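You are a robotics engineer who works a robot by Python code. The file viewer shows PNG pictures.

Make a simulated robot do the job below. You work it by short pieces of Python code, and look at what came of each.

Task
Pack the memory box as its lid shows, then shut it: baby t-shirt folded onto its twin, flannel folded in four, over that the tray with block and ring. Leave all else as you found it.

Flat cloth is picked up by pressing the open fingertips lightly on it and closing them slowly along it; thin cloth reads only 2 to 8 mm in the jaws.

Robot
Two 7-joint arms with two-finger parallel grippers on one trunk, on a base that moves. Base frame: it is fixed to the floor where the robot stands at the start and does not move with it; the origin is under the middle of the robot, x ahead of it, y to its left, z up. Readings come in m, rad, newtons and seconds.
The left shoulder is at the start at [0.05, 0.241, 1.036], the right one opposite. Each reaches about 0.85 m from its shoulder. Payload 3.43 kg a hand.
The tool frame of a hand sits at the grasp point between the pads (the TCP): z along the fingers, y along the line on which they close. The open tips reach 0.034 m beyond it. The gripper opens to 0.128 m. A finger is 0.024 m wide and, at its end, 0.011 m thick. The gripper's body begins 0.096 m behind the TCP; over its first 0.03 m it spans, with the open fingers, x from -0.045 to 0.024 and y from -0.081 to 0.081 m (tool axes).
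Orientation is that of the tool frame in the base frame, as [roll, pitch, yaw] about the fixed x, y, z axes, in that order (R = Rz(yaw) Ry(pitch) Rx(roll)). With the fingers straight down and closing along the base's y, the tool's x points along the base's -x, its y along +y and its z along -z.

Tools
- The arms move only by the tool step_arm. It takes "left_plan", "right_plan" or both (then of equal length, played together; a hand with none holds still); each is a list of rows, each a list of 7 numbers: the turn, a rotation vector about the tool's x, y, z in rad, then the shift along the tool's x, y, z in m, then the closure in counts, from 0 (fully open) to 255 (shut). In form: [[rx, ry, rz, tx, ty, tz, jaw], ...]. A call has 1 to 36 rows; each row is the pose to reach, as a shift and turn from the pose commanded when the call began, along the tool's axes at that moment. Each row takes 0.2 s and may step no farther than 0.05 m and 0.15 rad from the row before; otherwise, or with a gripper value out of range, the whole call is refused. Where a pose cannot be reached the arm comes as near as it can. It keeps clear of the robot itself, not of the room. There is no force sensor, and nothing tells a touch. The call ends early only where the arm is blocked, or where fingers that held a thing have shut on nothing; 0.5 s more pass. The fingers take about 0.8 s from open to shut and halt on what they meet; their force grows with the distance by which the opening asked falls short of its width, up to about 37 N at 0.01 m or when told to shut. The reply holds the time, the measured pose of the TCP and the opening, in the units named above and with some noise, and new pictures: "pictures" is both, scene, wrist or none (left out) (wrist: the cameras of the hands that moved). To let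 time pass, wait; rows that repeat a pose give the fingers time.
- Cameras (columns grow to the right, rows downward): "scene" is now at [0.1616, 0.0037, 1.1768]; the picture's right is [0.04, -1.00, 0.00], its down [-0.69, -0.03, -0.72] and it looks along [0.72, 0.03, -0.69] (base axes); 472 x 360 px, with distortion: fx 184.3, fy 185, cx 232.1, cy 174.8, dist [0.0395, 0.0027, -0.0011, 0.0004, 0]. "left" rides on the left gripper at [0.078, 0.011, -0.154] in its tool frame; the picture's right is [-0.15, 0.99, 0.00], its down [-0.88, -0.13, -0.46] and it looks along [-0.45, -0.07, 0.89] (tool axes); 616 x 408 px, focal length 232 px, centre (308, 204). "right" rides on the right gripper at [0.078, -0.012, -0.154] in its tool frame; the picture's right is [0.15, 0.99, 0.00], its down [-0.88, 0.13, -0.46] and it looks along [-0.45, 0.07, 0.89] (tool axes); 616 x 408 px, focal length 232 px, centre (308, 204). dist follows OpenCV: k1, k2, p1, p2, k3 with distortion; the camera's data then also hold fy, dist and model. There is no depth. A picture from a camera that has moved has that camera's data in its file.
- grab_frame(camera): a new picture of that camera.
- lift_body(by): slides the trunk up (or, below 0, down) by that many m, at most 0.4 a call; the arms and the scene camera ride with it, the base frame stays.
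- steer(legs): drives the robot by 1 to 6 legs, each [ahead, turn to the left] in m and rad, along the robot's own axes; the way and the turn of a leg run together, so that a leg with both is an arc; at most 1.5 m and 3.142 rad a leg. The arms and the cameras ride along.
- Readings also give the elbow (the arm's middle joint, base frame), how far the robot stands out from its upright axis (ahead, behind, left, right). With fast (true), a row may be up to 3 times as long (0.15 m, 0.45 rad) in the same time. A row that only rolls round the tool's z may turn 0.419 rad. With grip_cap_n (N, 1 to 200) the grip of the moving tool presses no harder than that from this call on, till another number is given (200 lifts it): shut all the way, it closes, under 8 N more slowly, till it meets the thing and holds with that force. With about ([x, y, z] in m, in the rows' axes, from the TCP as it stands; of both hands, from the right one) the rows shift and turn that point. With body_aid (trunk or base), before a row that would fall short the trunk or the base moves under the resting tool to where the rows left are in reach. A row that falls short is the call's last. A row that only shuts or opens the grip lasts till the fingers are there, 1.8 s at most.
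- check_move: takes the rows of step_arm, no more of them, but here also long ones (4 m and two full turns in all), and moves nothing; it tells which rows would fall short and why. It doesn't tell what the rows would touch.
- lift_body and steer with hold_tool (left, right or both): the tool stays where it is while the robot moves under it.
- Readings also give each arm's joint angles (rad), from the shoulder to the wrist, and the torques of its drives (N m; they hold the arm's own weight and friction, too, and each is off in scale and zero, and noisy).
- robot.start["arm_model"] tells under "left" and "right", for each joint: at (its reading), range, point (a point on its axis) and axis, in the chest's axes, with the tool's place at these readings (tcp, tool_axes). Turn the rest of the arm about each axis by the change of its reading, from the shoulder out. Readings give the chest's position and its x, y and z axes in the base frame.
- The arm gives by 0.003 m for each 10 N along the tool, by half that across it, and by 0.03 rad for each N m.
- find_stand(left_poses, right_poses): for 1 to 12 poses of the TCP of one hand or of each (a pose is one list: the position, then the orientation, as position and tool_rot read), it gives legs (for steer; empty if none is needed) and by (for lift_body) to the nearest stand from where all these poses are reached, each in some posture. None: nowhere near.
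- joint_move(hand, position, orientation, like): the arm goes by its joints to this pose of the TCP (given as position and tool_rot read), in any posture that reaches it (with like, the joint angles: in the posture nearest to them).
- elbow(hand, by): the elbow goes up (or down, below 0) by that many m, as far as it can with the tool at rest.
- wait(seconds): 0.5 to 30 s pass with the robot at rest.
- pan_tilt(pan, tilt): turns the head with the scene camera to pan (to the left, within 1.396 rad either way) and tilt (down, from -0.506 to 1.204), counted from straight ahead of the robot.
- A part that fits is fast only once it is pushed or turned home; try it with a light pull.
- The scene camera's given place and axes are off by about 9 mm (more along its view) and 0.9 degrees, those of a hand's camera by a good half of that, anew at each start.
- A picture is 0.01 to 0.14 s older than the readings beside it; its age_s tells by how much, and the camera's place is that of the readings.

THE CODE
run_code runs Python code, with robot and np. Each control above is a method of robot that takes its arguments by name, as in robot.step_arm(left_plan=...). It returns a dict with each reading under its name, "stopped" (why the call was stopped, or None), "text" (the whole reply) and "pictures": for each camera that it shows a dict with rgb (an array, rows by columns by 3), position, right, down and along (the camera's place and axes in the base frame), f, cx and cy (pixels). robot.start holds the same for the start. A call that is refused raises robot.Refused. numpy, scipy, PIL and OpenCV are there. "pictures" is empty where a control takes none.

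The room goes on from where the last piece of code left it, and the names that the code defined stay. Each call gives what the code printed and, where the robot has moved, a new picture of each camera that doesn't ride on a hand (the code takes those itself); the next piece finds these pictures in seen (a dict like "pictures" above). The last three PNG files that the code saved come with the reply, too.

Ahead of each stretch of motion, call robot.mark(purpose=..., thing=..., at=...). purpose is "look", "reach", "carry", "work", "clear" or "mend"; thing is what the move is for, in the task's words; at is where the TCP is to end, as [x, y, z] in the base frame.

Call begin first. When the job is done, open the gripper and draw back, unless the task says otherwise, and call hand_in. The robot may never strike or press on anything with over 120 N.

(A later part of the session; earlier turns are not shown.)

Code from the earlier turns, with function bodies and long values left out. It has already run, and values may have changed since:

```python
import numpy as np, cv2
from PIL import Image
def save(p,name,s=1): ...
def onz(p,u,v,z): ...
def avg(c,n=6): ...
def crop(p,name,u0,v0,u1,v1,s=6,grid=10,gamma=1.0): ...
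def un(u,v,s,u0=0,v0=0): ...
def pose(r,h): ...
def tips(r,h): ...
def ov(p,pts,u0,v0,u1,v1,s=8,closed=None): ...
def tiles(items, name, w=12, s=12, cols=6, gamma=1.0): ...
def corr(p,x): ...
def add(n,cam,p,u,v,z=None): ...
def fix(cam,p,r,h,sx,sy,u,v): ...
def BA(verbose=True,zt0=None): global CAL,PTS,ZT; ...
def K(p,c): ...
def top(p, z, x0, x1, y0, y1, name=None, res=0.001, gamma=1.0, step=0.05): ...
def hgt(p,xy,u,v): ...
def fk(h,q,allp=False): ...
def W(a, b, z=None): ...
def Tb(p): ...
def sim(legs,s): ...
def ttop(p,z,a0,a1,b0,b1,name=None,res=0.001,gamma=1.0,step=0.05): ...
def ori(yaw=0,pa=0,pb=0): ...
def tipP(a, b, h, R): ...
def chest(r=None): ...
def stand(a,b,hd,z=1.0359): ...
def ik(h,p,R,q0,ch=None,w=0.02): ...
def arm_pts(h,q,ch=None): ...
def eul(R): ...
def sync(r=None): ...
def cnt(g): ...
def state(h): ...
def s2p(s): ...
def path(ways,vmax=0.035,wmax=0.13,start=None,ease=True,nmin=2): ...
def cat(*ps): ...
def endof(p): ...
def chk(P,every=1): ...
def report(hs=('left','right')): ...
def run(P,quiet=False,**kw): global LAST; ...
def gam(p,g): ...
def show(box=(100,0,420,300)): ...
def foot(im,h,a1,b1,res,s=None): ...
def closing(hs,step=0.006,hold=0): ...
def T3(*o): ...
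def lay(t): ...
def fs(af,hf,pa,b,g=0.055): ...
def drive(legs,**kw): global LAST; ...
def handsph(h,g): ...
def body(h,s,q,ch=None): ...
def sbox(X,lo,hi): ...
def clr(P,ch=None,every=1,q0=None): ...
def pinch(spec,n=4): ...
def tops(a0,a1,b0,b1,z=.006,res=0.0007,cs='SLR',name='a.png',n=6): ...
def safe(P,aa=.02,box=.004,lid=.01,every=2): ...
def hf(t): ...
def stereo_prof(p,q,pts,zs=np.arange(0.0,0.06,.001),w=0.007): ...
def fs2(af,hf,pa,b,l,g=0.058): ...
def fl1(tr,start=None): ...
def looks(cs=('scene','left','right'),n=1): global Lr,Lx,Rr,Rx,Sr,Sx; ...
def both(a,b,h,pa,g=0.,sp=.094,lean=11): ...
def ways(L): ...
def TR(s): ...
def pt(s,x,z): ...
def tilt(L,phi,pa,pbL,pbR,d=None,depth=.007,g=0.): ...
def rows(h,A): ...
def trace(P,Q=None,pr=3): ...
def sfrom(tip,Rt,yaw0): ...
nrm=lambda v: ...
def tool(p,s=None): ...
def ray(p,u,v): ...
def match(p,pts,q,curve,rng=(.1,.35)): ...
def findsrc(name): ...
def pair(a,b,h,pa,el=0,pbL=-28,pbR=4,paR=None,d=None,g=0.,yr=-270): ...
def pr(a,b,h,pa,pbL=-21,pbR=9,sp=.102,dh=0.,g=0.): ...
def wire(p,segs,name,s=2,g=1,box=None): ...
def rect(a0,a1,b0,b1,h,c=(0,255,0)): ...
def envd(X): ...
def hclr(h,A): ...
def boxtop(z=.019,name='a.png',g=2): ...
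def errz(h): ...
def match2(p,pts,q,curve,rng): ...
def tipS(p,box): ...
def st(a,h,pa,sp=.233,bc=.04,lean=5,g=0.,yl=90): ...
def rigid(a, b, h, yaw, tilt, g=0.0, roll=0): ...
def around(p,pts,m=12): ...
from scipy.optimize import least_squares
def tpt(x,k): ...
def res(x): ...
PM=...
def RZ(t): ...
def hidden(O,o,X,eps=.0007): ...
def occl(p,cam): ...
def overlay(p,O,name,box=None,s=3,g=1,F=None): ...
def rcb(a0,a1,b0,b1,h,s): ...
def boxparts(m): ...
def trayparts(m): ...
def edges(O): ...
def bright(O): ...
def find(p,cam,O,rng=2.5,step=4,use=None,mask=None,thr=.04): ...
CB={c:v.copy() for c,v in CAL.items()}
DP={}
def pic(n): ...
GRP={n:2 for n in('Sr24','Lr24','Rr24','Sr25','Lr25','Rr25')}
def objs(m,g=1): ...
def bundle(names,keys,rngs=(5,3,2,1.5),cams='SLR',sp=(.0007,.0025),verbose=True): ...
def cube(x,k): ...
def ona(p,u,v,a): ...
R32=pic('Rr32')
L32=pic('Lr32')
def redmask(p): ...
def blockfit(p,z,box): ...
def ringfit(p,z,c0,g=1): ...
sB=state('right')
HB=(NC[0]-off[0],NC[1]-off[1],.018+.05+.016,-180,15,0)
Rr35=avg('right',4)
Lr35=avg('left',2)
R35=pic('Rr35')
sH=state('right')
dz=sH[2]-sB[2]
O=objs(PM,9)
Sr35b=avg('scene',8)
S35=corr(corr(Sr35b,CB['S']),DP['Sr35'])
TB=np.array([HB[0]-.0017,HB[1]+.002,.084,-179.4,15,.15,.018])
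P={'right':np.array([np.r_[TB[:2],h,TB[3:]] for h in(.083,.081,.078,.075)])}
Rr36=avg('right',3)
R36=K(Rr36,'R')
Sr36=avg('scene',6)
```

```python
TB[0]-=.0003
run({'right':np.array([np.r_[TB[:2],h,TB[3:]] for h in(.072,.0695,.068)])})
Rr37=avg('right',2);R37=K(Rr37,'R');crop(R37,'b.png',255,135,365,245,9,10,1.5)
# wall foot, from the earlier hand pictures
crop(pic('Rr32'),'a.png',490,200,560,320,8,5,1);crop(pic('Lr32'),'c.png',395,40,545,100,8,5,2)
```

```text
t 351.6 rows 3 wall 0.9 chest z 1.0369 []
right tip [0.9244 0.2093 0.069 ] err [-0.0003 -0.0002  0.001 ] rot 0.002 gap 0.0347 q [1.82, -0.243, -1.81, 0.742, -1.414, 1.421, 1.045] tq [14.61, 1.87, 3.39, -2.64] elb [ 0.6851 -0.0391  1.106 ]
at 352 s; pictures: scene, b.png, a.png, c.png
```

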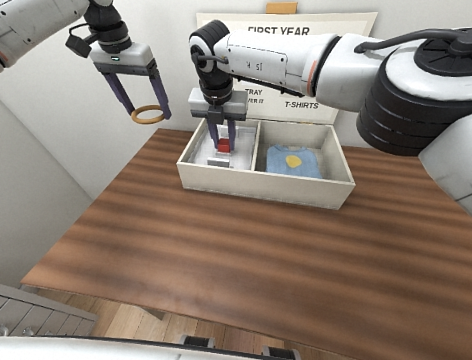

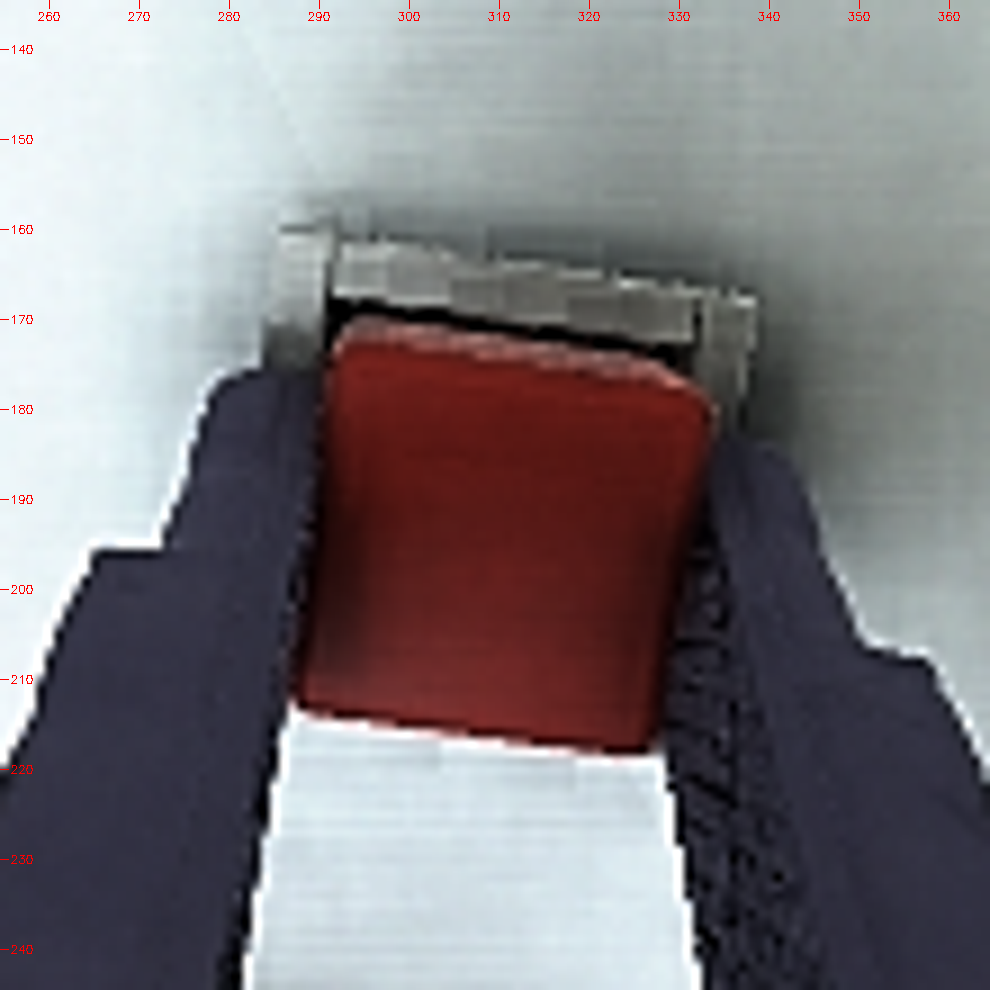

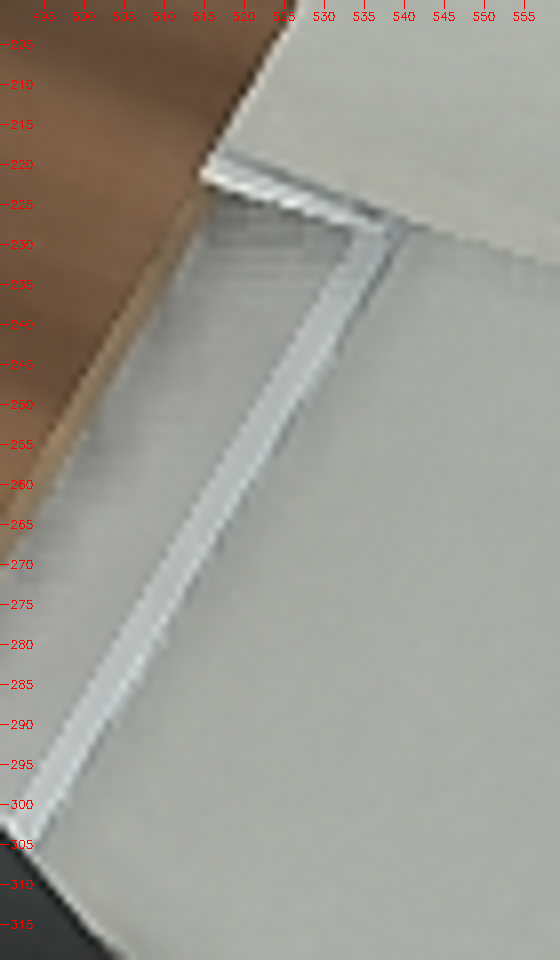

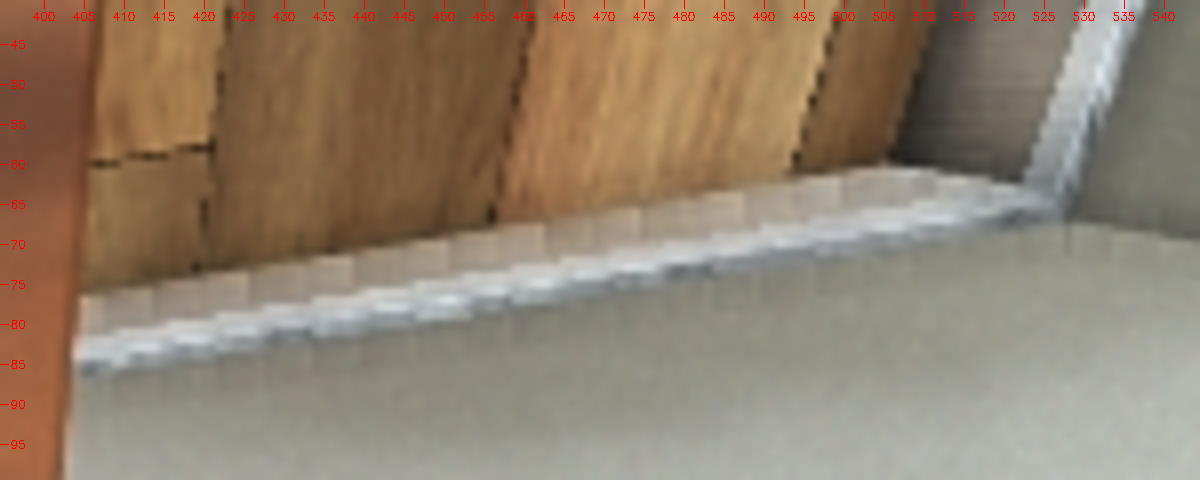

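```python
for u,v in((410,75.7),(460,66.8),(505,60)): print('skirting foot',Tb(onz(L32,u,v,0)))
for z in(.08,.1,.12): print(z,Tb(onz(L32,410,86,z)),Tb(onz(L32,525,67.5,z)),Tb(onz(R32,518,218.3,z)),Tb(onz(R32,541,227,z)))
s0=np.r_[TB[:2],.0688,TB[3:6],.05]
P0=cat({'right':s0[None]},path({'right':[(.921,.2095,.085,-179.5,15,0,.05),(.914,.207,.115,-180,16,0,.05)]},start={'right':s0},vmax=.02,ease=False))
sL=np.r_[state('left'),.085];P0['left']=np.tile(sL,(len(P0['right']),1))
HR=(.9250,.2092,.104,0,10,0)
P1=path({'right':[(.905,.17,.16,-180,19,0,.055),(.90,.06,.22,-180,28,0,.07),(.90,-.02,.27,-180,38,0,.085),(.905,-.03,.29,-180,42,0,.09)],
         'left':[(.948,.43,.136,0,10,0),(.936,.34,.138,0,10,0),(.926,.232,.128,0,10,0),HR]},start=endof(P0),vmax=.032)
A=cat(P0,P1);trace(A,pr=4)
if safe(A):
    robot.mark(purpose='clear',thing='block',at=[float(x) for x in s2p(P0['right'][-1])[0]])
    run({'right':P0['right']})
    robot.mark(purpose='carry',thing='ring',at=[float(x) for x in s2p(HR[:2]+(.055,0,10,0))[0]])
    run(P1)
    Lr38=avg('left',3);Sr38=avg('scene',4);L38=K(Lr38,'L');crop(L38,'a.png',190,60,430,270,5,10,1.5);crop(K(Sr38,'S'),'b.png',180,100,270,180,10,10,1)
```

```text
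skirting foot [1.0821 0.8314 0.    ]
skirting foot [1.0792 1.0225 0.    ]
skirting foot [1.0809 1.1906 0.    ]
0.08 [1.1013 0.8047 0.08  ] [1.1005 1.2135 0.08  ] [ 1.0989 -1.3338  0.08  ] [ 1.1012 -1.4627  0.08  ]
0.1 [1.0966 0.7969 0.1   ] [1.0957 1.1972 0.1   ] [ 1.097  -1.3126  0.1   ] [ 1.0993 -1.439   0.1   ]
0.12 [1.0919 0.7891 0.12  ] [1.091  1.1809 0.12  ] [ 1.0952 -1.2915  0.12  ] [ 1.0973 -1.4152  0.12  ]
0 {'right': ([1.82, -0.24, -1.81, 0.74, -1.41, 1.42, 1.04], np.float64(0.0)), 'left': ([1.78, 0.56, -1.46, 0.89, 1.52, -1.69, 0.25], np.float64(0.0))}
4 {'right': ([1.93, -0.18, -1.77, 0.85, -1.39, 1.48, 1.1], np.float64(0.0)), 'left': ([1.78, 0.56, -1.46, 0.89, 1.52, -1.69, 0.25], np.float64(0.0))}
8 {'right': ([2.12, 0.17, -1.75, 1.34, -1.42, 1.48, 1.23], np.float64(0.0)), 'left': ([1.78, 0.53, -1.45, 1.02, 1.54, -1.7, 0.41], np.float64(0.0))}
12 {'right': ([2.26, 0.52, -1.76, 1.69, -1.52, 1.47, 1.23], np.float64(0.0)), 'left': ([1.77, 0.36, -1.45, 1.12, 1.55, -1.69, 0.68], np.float64(0.0))}
min arm-arm 0.073@2 box 0.035@14 lid 0.096@0 wall 0.120@0 ikerr 0.0002@6
every row is in reach
t 353.1 rows 4 wall 1.4 chest z 1.0368 []
right tip [0.9138 0.207  0.115 ] err [-0.0003 -0.      0.    ] rot 0.002 gap 0.0499 q [1.911, -0.211, -1.772, 0.81, -1.393, 1.475, 1.086] tq [15.51, 2.18, 4.19, -3.42] elb [ 0.6812 -0.0495  1.133 ]
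t 356.2 rows 12 wall 2.7 chest z 1.0369 []
right tip [ 0.9046 -0.0305  0.29  ] err [-0.0006 -0.0004 -0.0001] rot 0.006 gap 0.0909 q [2.358, 0.618, -1.787, 1.792, -1.593, 1.433, 1.239] tq [11.22, -2.41, 5.15, -4.28] elb [ 0.6079 -0.3038  1.221 ]
left tip [0.9248 0.2087 0.104 ] err [-0.     -0.0005  0.    ] rot 0.004 gap 0.1028 q [1.751, 0.253, -1.499, 1.124, 1.557, -1.63, 0.785] tq [15.66, 0.79, 5.5, -0.39] elb [0.6602 0.4078 1.093 ]
at 356 s; pictures: scene, a.png, b.png
```

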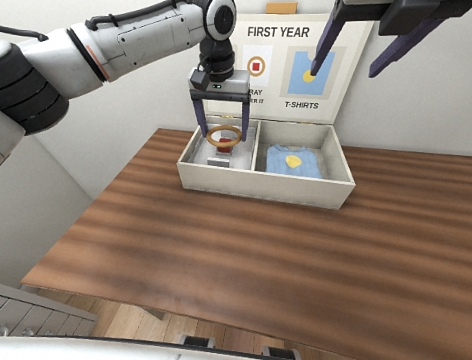

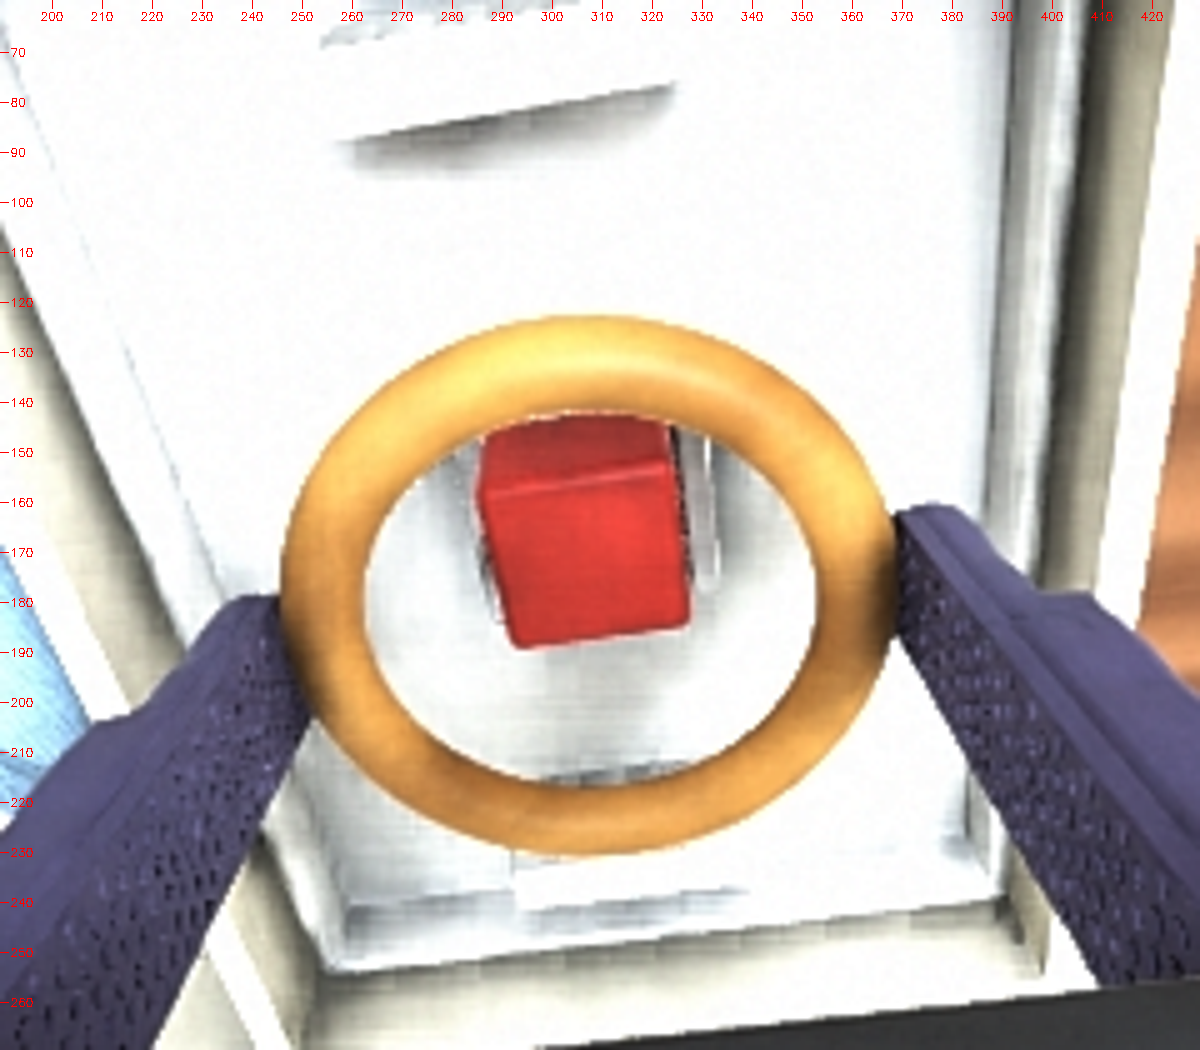

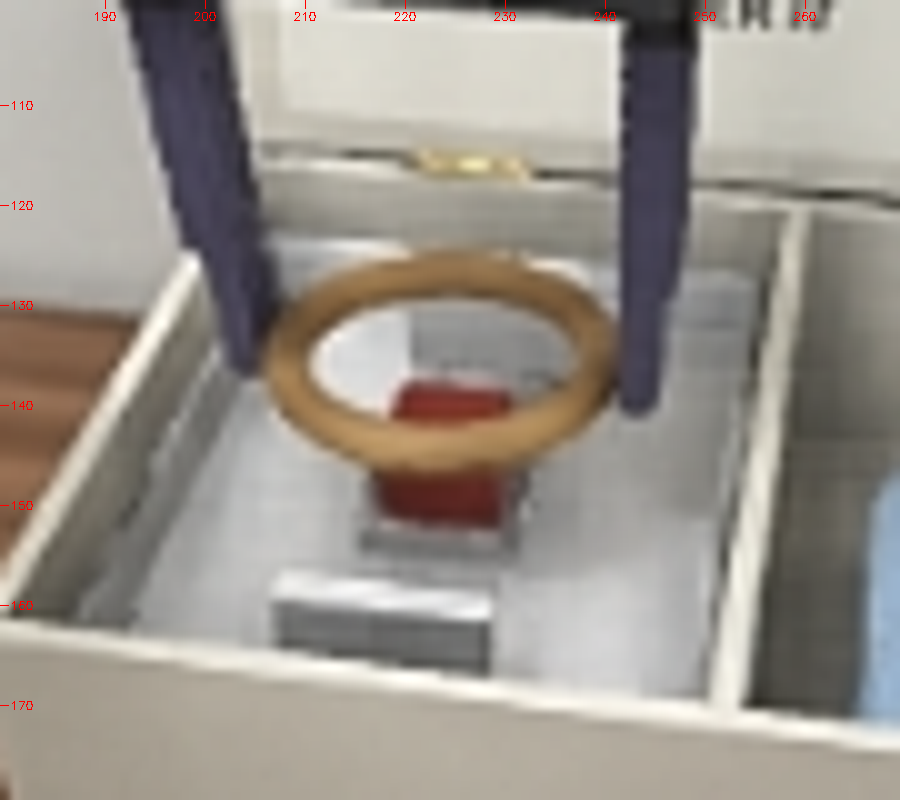

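```python
zt=.037+.051
C4=np.array([Tb(onz(L38,u,v,ZT+zt))[:2] for u,v in((285,158),(325.5,152),(328,185.3),(292,190))]);print(C4,C4.mean(0))
def ringpts(p,z,pts):
    X=np.array([Tb(onz(p,u,v,ZT+z))[:2] for u,v in pts]);return least_squares(lambda x:np.linalg.norm(X-x[:2],axis=1)-x[2],[*X.mean(0),.04]).x
zr=.009+.104-.0037
print(ringpts(L38,zr,[(307,142),(353,179),(308,216.5),(262.3,179)]),ringpts(L38,zr,[(307,122.5),(369,176),(307,230.6),(245.7,177)]))
```

```text
[[0.9077 0.1912]
 [0.9075 0.2273]
 [0.9422 0.2263]
 [0.9421 0.1911]] [0.9249 0.209 ]
[0.9238 0.2089 0.0375] [0.9257 0.2085 0.0526]
at 356 s; pictures: none, as the robot has not moved
```

```python
TR_=np.array([.9251,.2094,0,0,10,0,.085])
run({'left':np.array([np.r_[TR_[:2],h,TR_[3:]] for h in(.099,.089,.078,.069,.062,.0575,.055,.054)])})
Lr39=avg('left',2);crop(K(Lr39,'L'),'a.png',190,60,430,270,5,10,1.5)
```

```text
t 358.0 rows 8 wall 1.8 chest z 1.0369 []
left tip [0.9253 0.2095 0.0548] err [0.0003 0.0001 0.0008] rot 0.002 gap 0.1028 q [1.665, 0.278, -1.52, 1.178, 1.501, -1.557, 0.815] tq [14.05, 0.36, 5.72, -0.31] elb [0.6615 0.415  1.067 ]
at 358 s; pictures: scene, a.png
```

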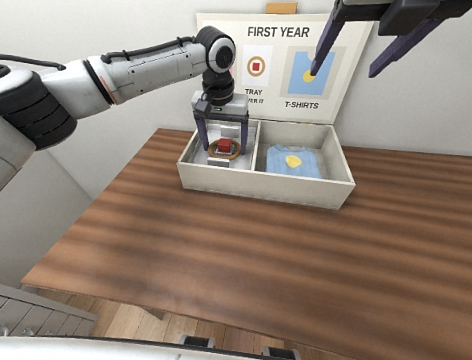

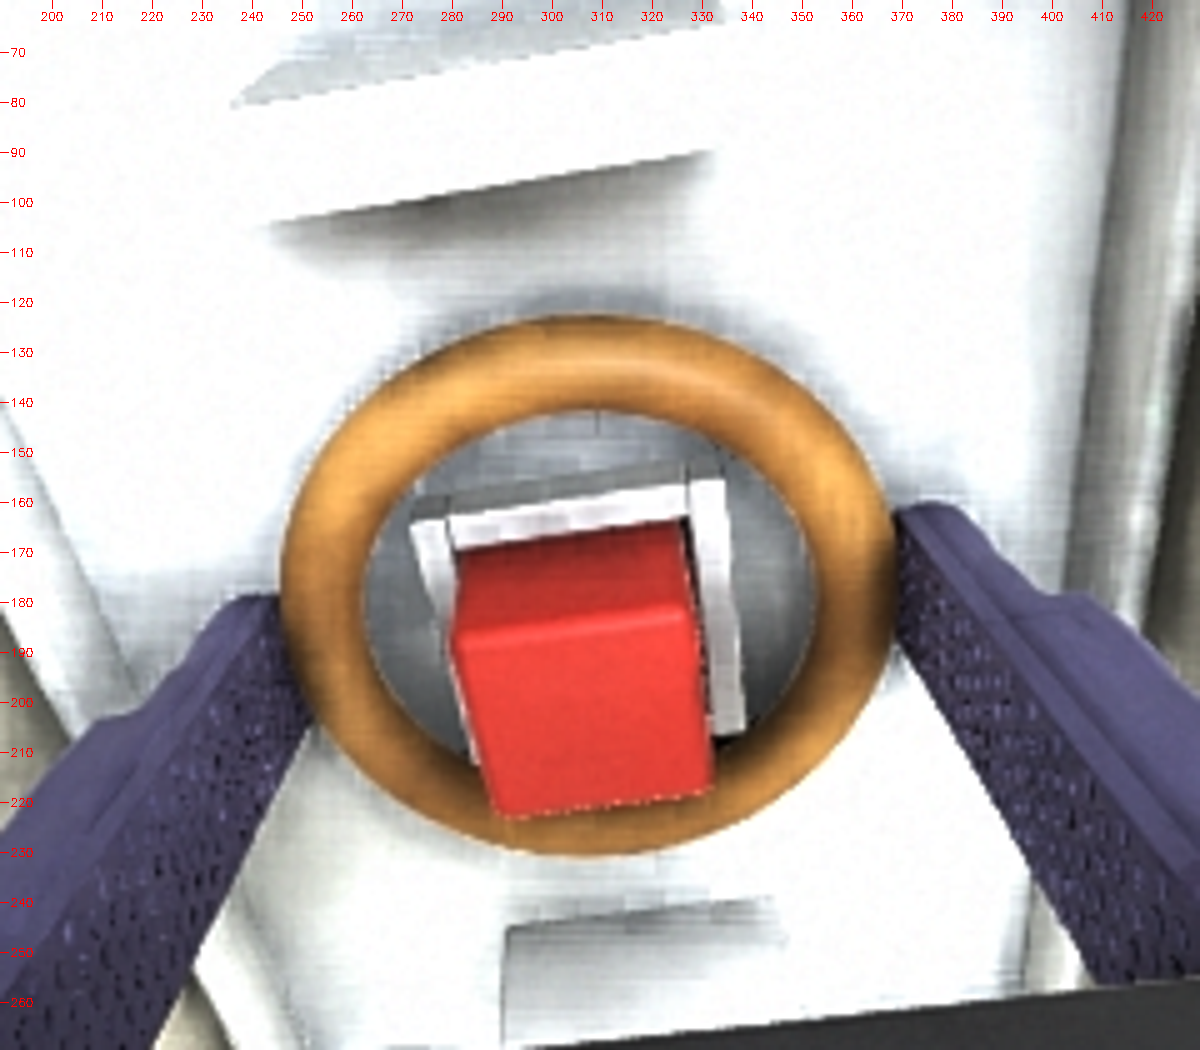

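```python
HN=np.array([1.0525,.0988]);TH0=96.6
def lidpose(th,e,g,rp=.2555+.010,n=.004,d=.004,zoff=.004,b=.097,hn=None):
    hn=HN if hn is None else hn;t=np.radians(th);u=np.array([-np.cos(t),np.sin(t)]);nn=np.array([np.sin(t),np.cos(t)]);c=hn+rp*u+n*nn
    er=np.radians(e);f=np.array([np.cos(er),-np.sin(er)]);up=np.array([np.sin(er),np.cos(er)]);x=c+d*f+zoff*up
    return np.array([x[0],b,x[1],-180,90-e,0,g])
print(lidpose(TH0,7,0))
pre=lidpose(TH0,7,.098);pre[0]-=.04;pre[2]+=.005
s0=np.r_[TR_[:2],.0548,TR_[3:6],.117]
P0=cat({'left':s0[None]},path({'left':[(.9235,.2094,.075,0,10,0,.117),(.917,.2105,.118,0,10,0,.117)]},start={'left':s0},vmax=.022,ease=False))
P0['right']=np.tile(np.r_[state('right'),.09],(len(P0['left']),1))
P1=path({'left':[(.895,.235,.155,0,11,0,.117),(.82,.34,.175,-5,12,0,.117),(.74,.43,.175,-10,12,0,.117),(.72,.45,.17,-10,12,0,.117)],
         'right':[(.915,-.025,.30,-180,46,0,.092),(.96,.02,.34,-180,62,0,.095),(1.02,.08,.37,-180,78,0,.098),pre]},start=endof(P0),vmax=.035)
ths=np.linspace(TH0,0,26);es=np.interp(ths,[0,30,60,TH0],[45,40,26,7])
SW={'right':np.array([lidpose(t,e,.05) for t,e in zip(ths,es)])};SW['left']=np.tile(P1['left'][-1],(26,1))
A=cat(P0,P1);Q=trace(A,pr=4);trace(SW,Q,pr=3);print(safe(A));chk(cat(A,SW),2)
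```

```text
[   1.0914    0.097     0.3656 -180.       83.        0.        0.    ]
0 {'left': ([1.67, 0.28, -1.52, 1.18, 1.5, -1.56, 0.82], np.float64(0.0)), 'right': ([2.36, 0.62, -1.79, 1.79, -1.59, 1.43, 1.23], np.float64(0.0))}
4 {'left': ([1.78, 0.29, -1.47, 1.19, 1.57, -1.68, 0.82], np.float64(0.0001)), 'right': ([2.36, 0.62, -1.79, 1.79, -1.6, 1.43, 1.24], np.float64(0.0001))}
8 {'left': ([1.85, 0.63, -1.4, 1.56, 1.64, -1.77, 0.81], np.float64(0.0)), 'right': ([2.36, 0.53, -1.82, 1.79, -1.83, 1.34, 1.37], np.float64(0.0))}
12 {'left': ([1.86, 1.03, -1.34, 1.87, 1.72, -1.84, 0.62], np.float64(0.0)), 'right': ([2.31, 0.34, -1.89, 1.67, -2.16, 1.26, 1.56], np.float64(0.0))}
0 {'right': ([2.15, 0.15, -1.98, 1.31, -2.43, 1.08, 1.63], np.float64(0.0001)), 'left': ([1.87, 1.23, -1.31, 1.98, 1.75, -1.86, 0.52], np.float64(0.0002))}
3 {'right': ([2.24, 0.2, -1.92, 1.47, -2.26, 1.2, 1.58], np.float64(0.0)), 'left': ([1.87, 1.23, -1.31, 1.98, 1.75, -1.86, 0.52], np.float64(0.0002))}
6 {'right': ([2.3, 0.23, -1.86, 1.61, -2.12, 1.31, 1.57], np.float64(0.0)), 'left': ([1.87, 1.23, -1.31, 1.98, 1.75, -1.86, 0.52], np.float64(0.0002))}
9 {'right': ([2.34, 0.26, -1.8, 1.72, -1.98, 1.4, 1.6], np.float64(0.0)), 'left': ([1.87, 1.23, -1.31, 1.98, 1.75, -1.86, 0.52], np.float64(0.0002))}
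12 {'right': ([2.35, 0.27, -1.76, 1.83, -1.88, 1.47, 1.66], np.float64(0.0)), 'left': ([1.87, 1.23, -1.31, 1.98, 1.75, -1.86, 0.52], np.float64(0.0002))}
15 {'right': ([2.33, 0.27, -1.73, 1.93, -1.8, 1.5, 1.74], np.float64(0.0)), 'left': ([1.87, 1.23, -1.31, 1.98, 1.75, -1.86, 0.52], np.float64(0.0002))}
18 {'right': ([2.3, 0.26, -1.74, 2.02, -1.77, 1.51, 1.84], np.float64(0.0)), 'left': ([1.87, 1.23, -1.31, 1.98, 1.75, -1.86, 0.52], np.float64(0.0002))}
21 {'right': ([2.24, 0.22, -1.78, 2.11, -1.81, 1.5, 1.97], np.float64(0.0)), 'left': ([1.87, 1.23, -1.31, 1.98, 1.75, -1.86, 0.52], np.float64(0.0002))}
24 {'right': ([2.16, 0.18, -1.85, 2.16, -1.89, 1.48, 2.08], np.float64(0.0)), 'left': ([1.87, 1.23, -1.31, 1.98, 1.75, -1.86, 0.52], np.float64(0.0002))}
min arm-arm 0.099@4 box 0.013@0 lid 0.038@15 wall 0.047@15 ikerr 0.0002@14
every row is in reach
True
every row is in reach
at 358 s; pictures: scene
```

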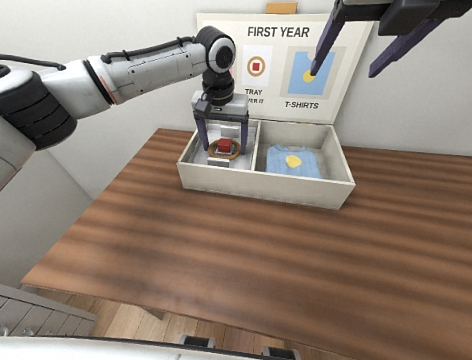

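```python
robot.mark(purpose='clear',thing='ring',at=[float(x) for x in s2p(P0['left'][-1])[0]])
run({'left':P0['left']})
Lr40=avg('left',2);Rr40=avg('right',2)
robot.mark(purpose='reach',thing='lid of the memory box',at=[float(x) for x in s2p(lidpose(TH0,7,0))[0]])
run(P1)
Sr41=avg('scene',6);Rr41=avg('right',4);Lr41=avg('left',2)
crop(K(Lr40,'L'),'a.png',120,0,500,280,3,0,1.6);crop(K(Sr41,'S'),'b.png',165,95,365,215,6,0,1);save(Rr41,'c.png',2)
```

```text
t 359.7 rows 4 wall 1.9 chest z 1.0368 []
left tip [0.9174 0.2106 0.1183] err [0.0004 0.0002 0.0003] rot 0.003 gap 0.1166 q [1.772, 0.271, -1.484, 1.157, 1.567, -1.656, 0.803] tq [15.4, 0.23, 5.89, -0.69] elb [0.6567 0.4125 1.099 ]
t 362.6 rows 12 wall 1.9 chest z 1.0368 []
left tip [0.7198 0.4498 0.1702] err [-0.0003 -0.0002  0.0001] rot 0.002 gap 0.1166 q [1.878, 1.237, -1.321, 1.983, 1.756, -1.855, 0.522] tq [8.28, -2.81, 5.5, -1.44] elb [0.4545 0.6191 1.078 ]
right tip [1.0511 0.0968 0.3708] err [-0.0003 -0.0001  0.0004] rot 0.005 gap 0.0968 q [2.201, 0.19, -1.944, 1.478, -2.416, 1.197, 1.669] tq [14.51, 1.86, 5.05, -4.63] elb [ 0.6616 -0.1764  1.212 ]
at 363 s; pictures: scene, a.png, b.png, c.png
```

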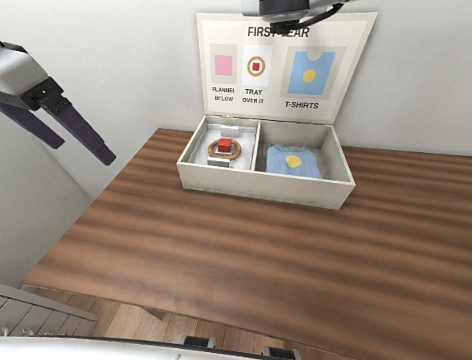

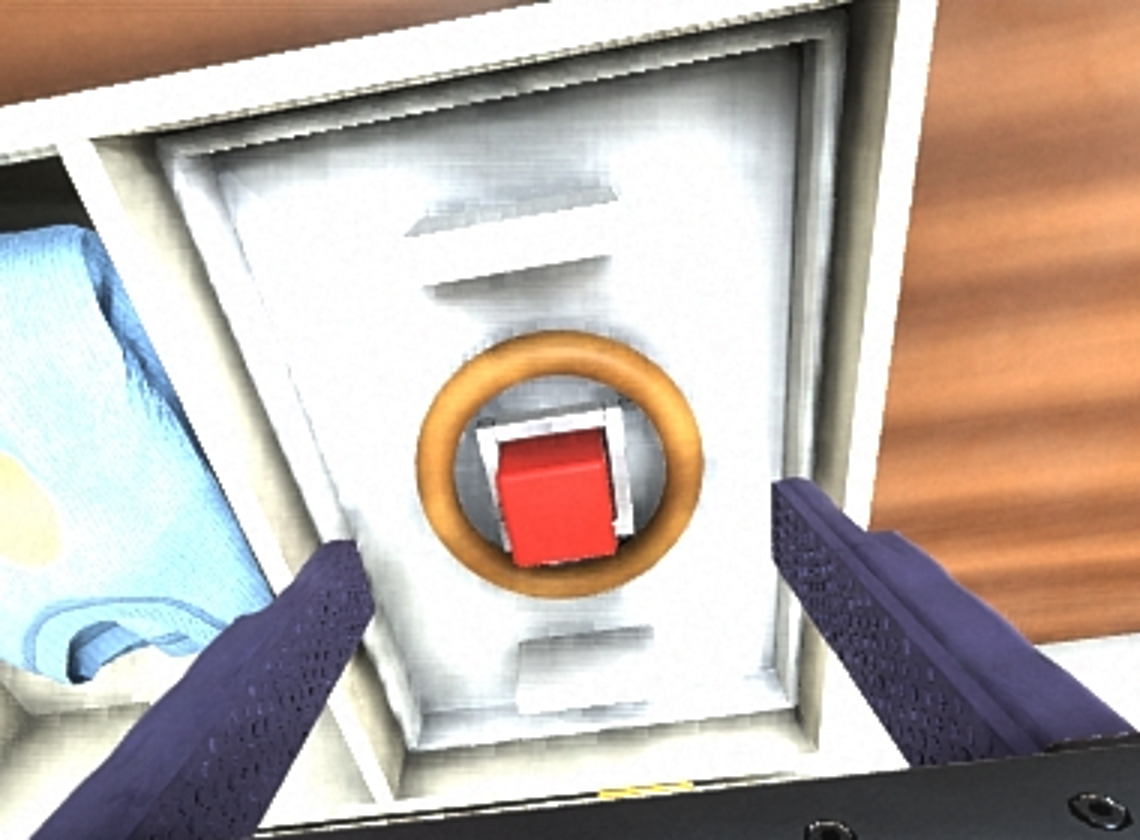

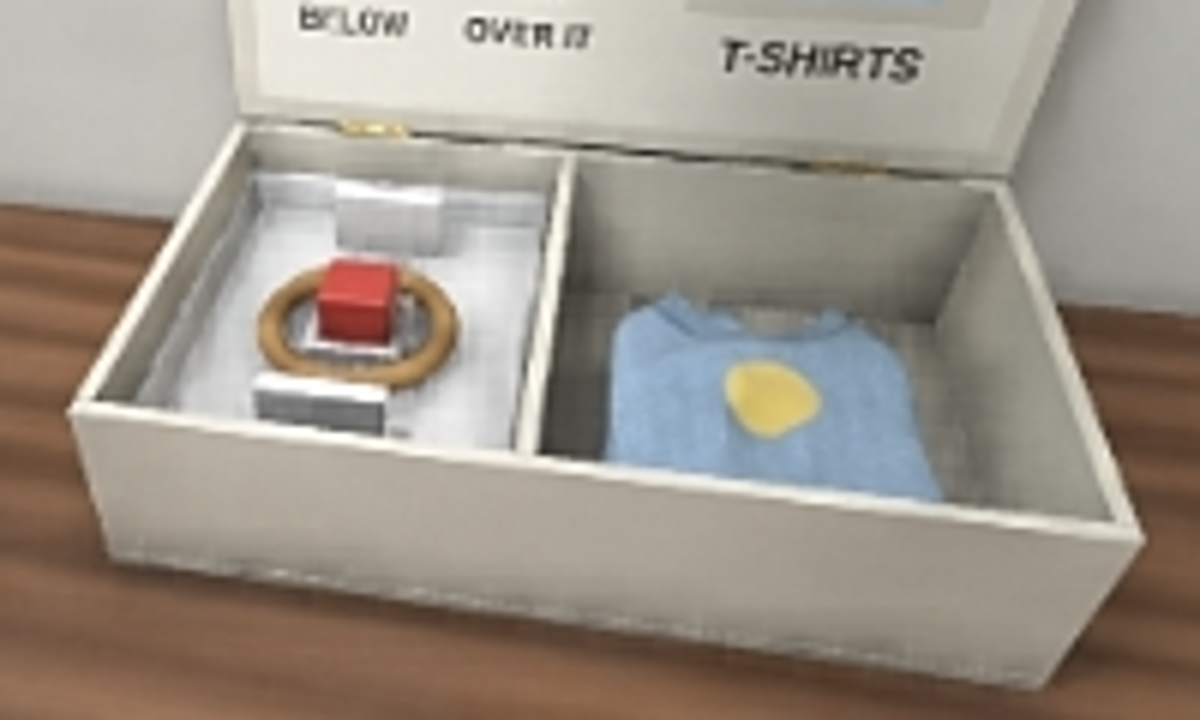

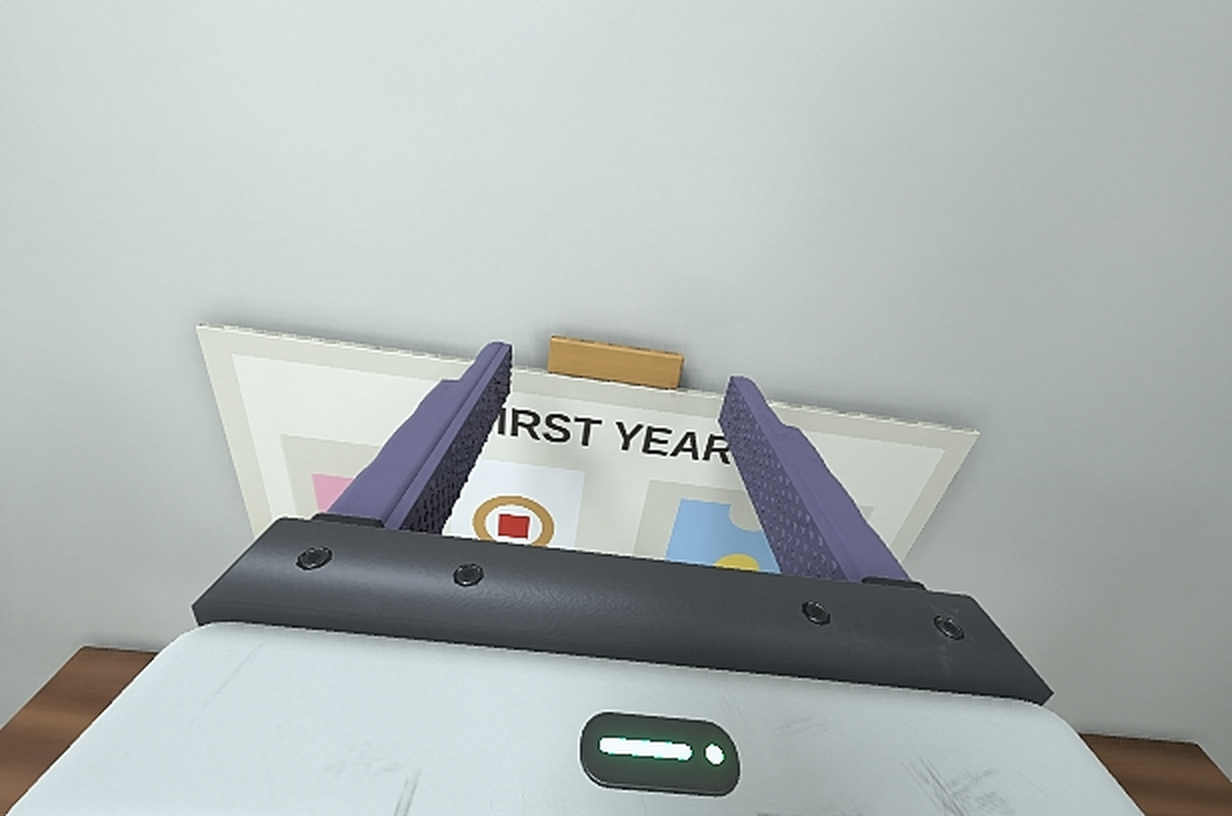

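```python
R41=K(Rr41,'R');S41=K(Sr41,'S')
crop(R41,'a.png',262,158,355,205,13,5,1.3)
def tile(p,boxes,s,name,g=1):
    I=[]
    for bx in boxes: crop(p,'/tmp/_t.png',*bx,s,5,g);I.append(np.array(Image.open('/tmp/_t.png')))
    Image.fromarray(np.hstack(I)).save(name)
tile(R41,[(88,150,118,180),(470,200,500,230)],20,'b.png',1.5);tile(S41,[(185,0,215,30),(360,0,390,30)],20,'c.png',1.5)
```

```text
at 363 s; pictures: b.png, _t.png, c.png
```

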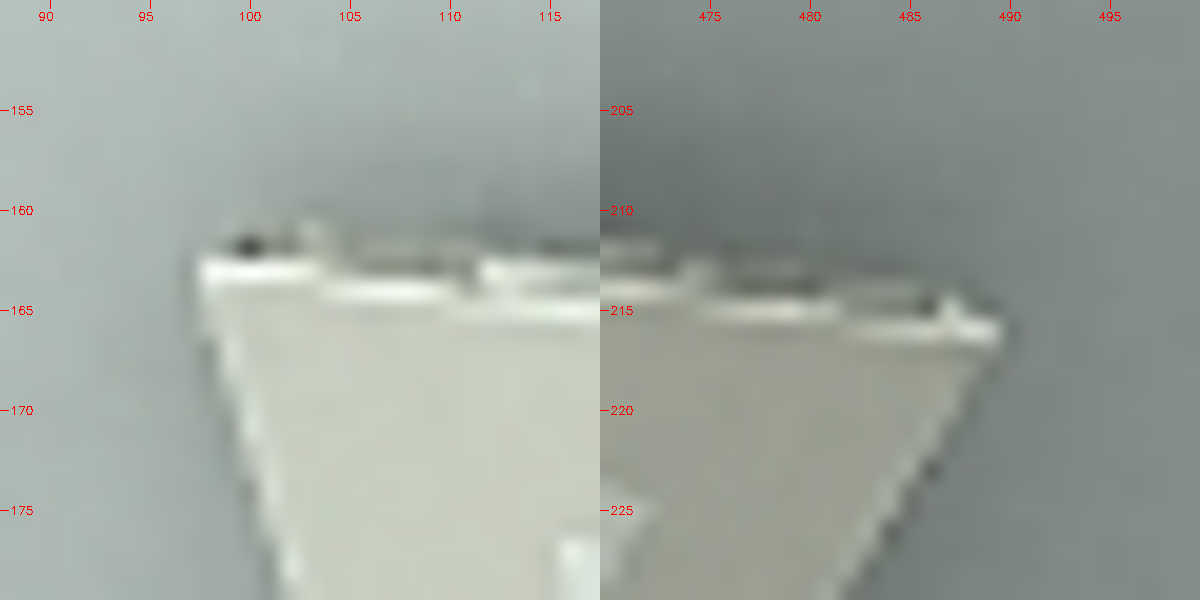

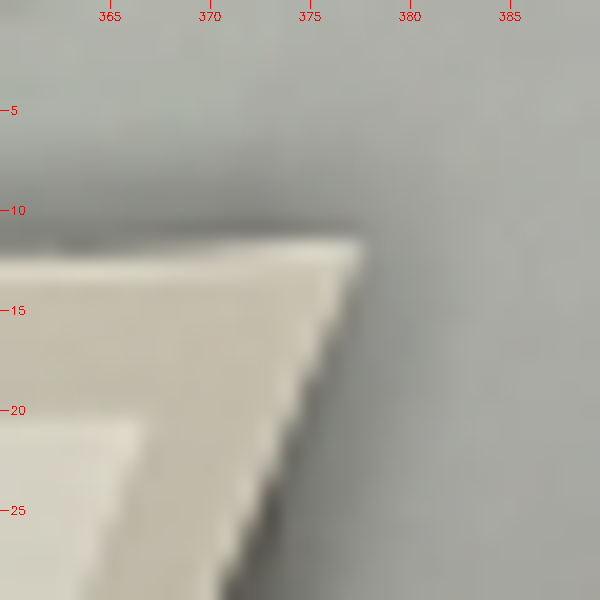

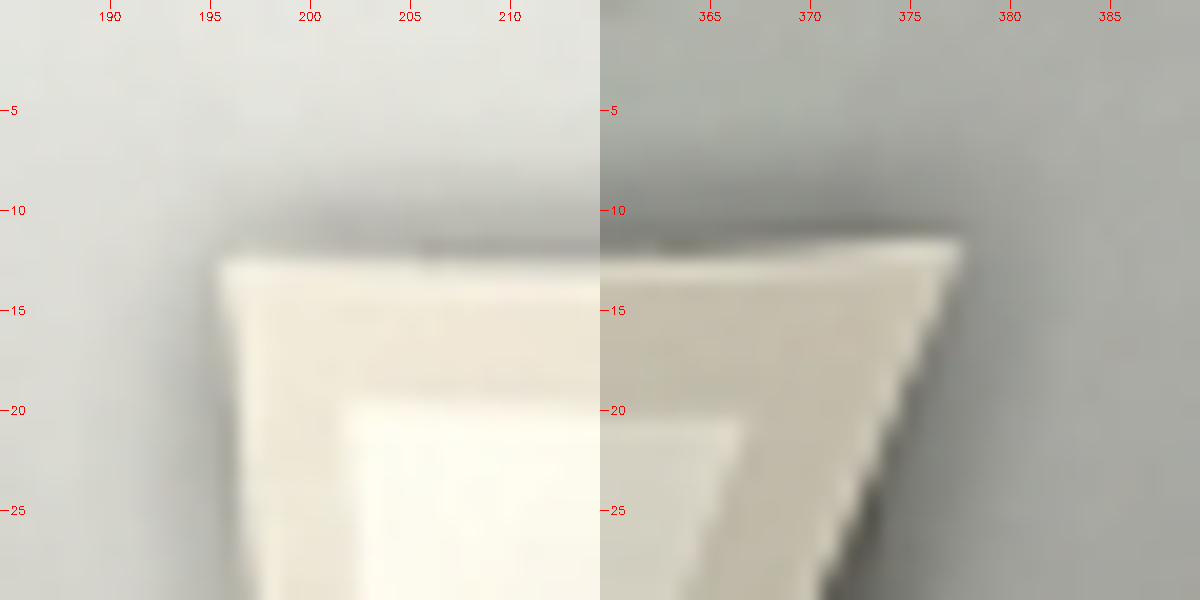

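```python
print(T3((R41,97.4,162.8),(S41,195.4,12.3)),T3((R41,489.7,216.4),(S41,377.8,11.4)))
for a in(1.078,1.081,1.084,1.087):
    l,r_=ona(R41,97.4,162.8,a),ona(R41,489.7,216.4,a);print(a,l,r_,l[1]-r_[1])
crop(R41,'a.png',262,158,355,205,13,5,1.3)
O=objs(PM,1);crop(pic('Lr23'),'b.png',450,45,560,200,6,10,2.5);crop(pic('Rr21'),'c.png',265,130,310,215,11,5,1)
```

```text
(array([1.0742, 0.3048, 0.3552]), array([0.0001, 0.0001])) (array([ 1.0782, -0.1102,  0.3544]), array([0.0011, 0.0011]))
1.078 [1.078  0.3084 0.3529] [ 1.078  -0.1092  0.3538] 0.4176326419602482
1.081 [1.081  0.3112 0.3512] [ 1.081  -0.1124  0.352 ] 0.4235479843556923
1.084 [1.084  0.314  0.3494] [ 1.084  -0.1155  0.3502] 0.42946332675113674
1.087 [1.087  0.3167 0.3476] [ 1.087  -0.1186  0.3485] 0.43537866914658085
at 363 s; pictures: a.png, b.png, c.png
```

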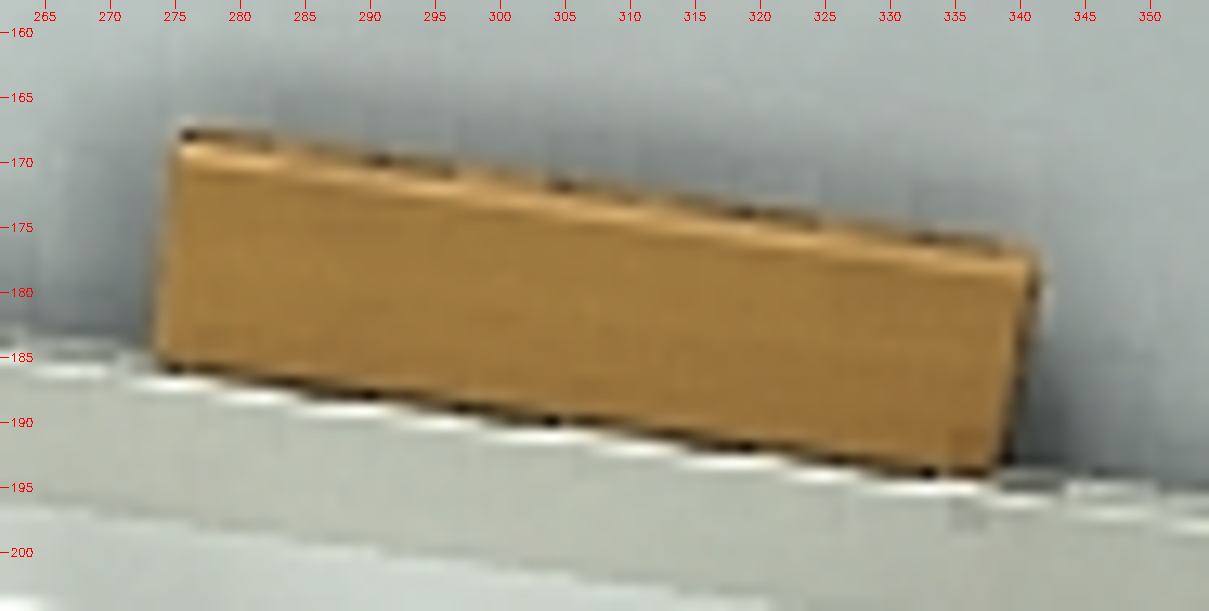

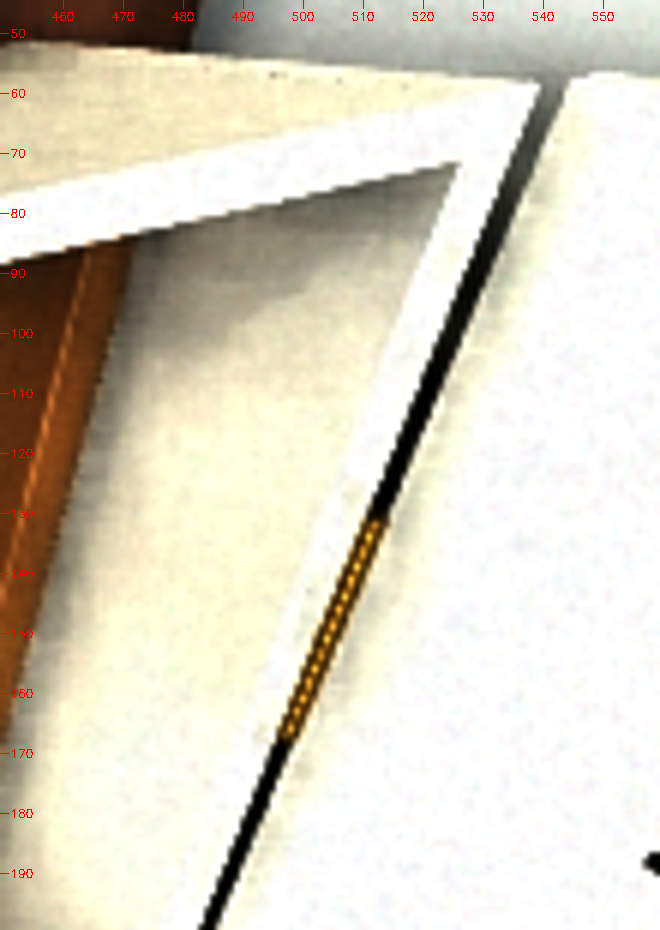

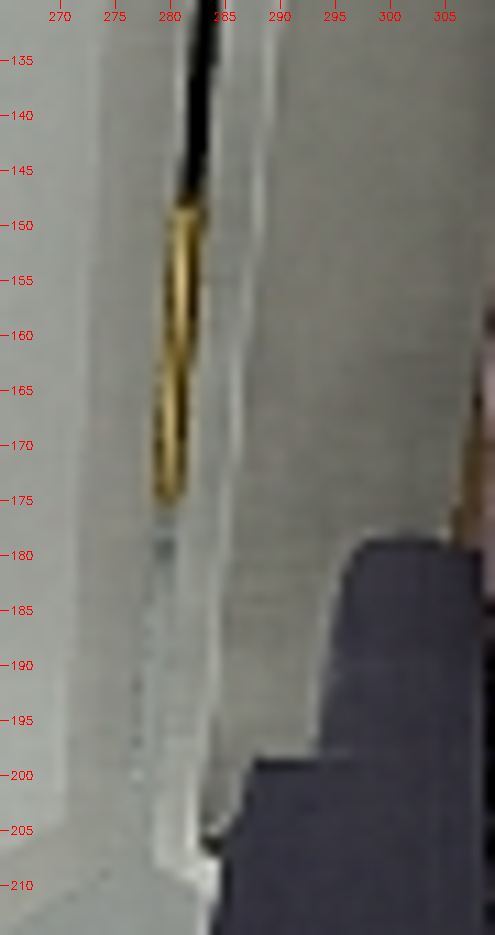

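```python
print(ona(R41,274.9,169.8,1.0815),ona(R41,341.3,178.9,1.0815),ona(R41,273.6,185.8,1.080),ona(R41,338.6,194.6,1.080))
HN=np.array([1.0550,.0975]);TH0=95.8
def lp(th,e,g,rp=.267,**k): return lidpose(th,e,g,rp=rp,n=.0045,d=.0055,zoff=.0045,b=.0985,**k)
G0=lp(TH0,7,.088);print(G0)
P=path({'right':[G0+[-.012,0,.0015,0,0,0,.002],G0]},vmax=.012)
run(P)
Rr42=avg('right',4);R42=K(Rr42,'R');crop(R42,'a.png',230,150,390,235,8,5,1.2)
Lr42=avg('left',2);save(gam(Lr42,2),'b.png',2)
```

```text
[1.0815 0.1335 0.3714] [1.0815 0.0646 0.3719] [1.08   0.1334 0.3534] [1.08   0.0635 0.3537]
[   1.0925    0.0985    0.3665 -180.       83.        0.        0.088 ]
t 364.3 rows 6 wall 1.1 chest z 1.0377 []
right tip [1.0925 0.0985 0.3669] err [0.     0.     0.0004] rot 0.001 gap 0.0879 q [2.14, 0.14, -1.97, 1.299, -2.431, 1.086, 1.627] tq [15.05, 0.81, 4.81, -5.02] elb [ 0.6718 -0.1592  1.198 ]
at 364 s; pictures: scene, a.png, b.png
```

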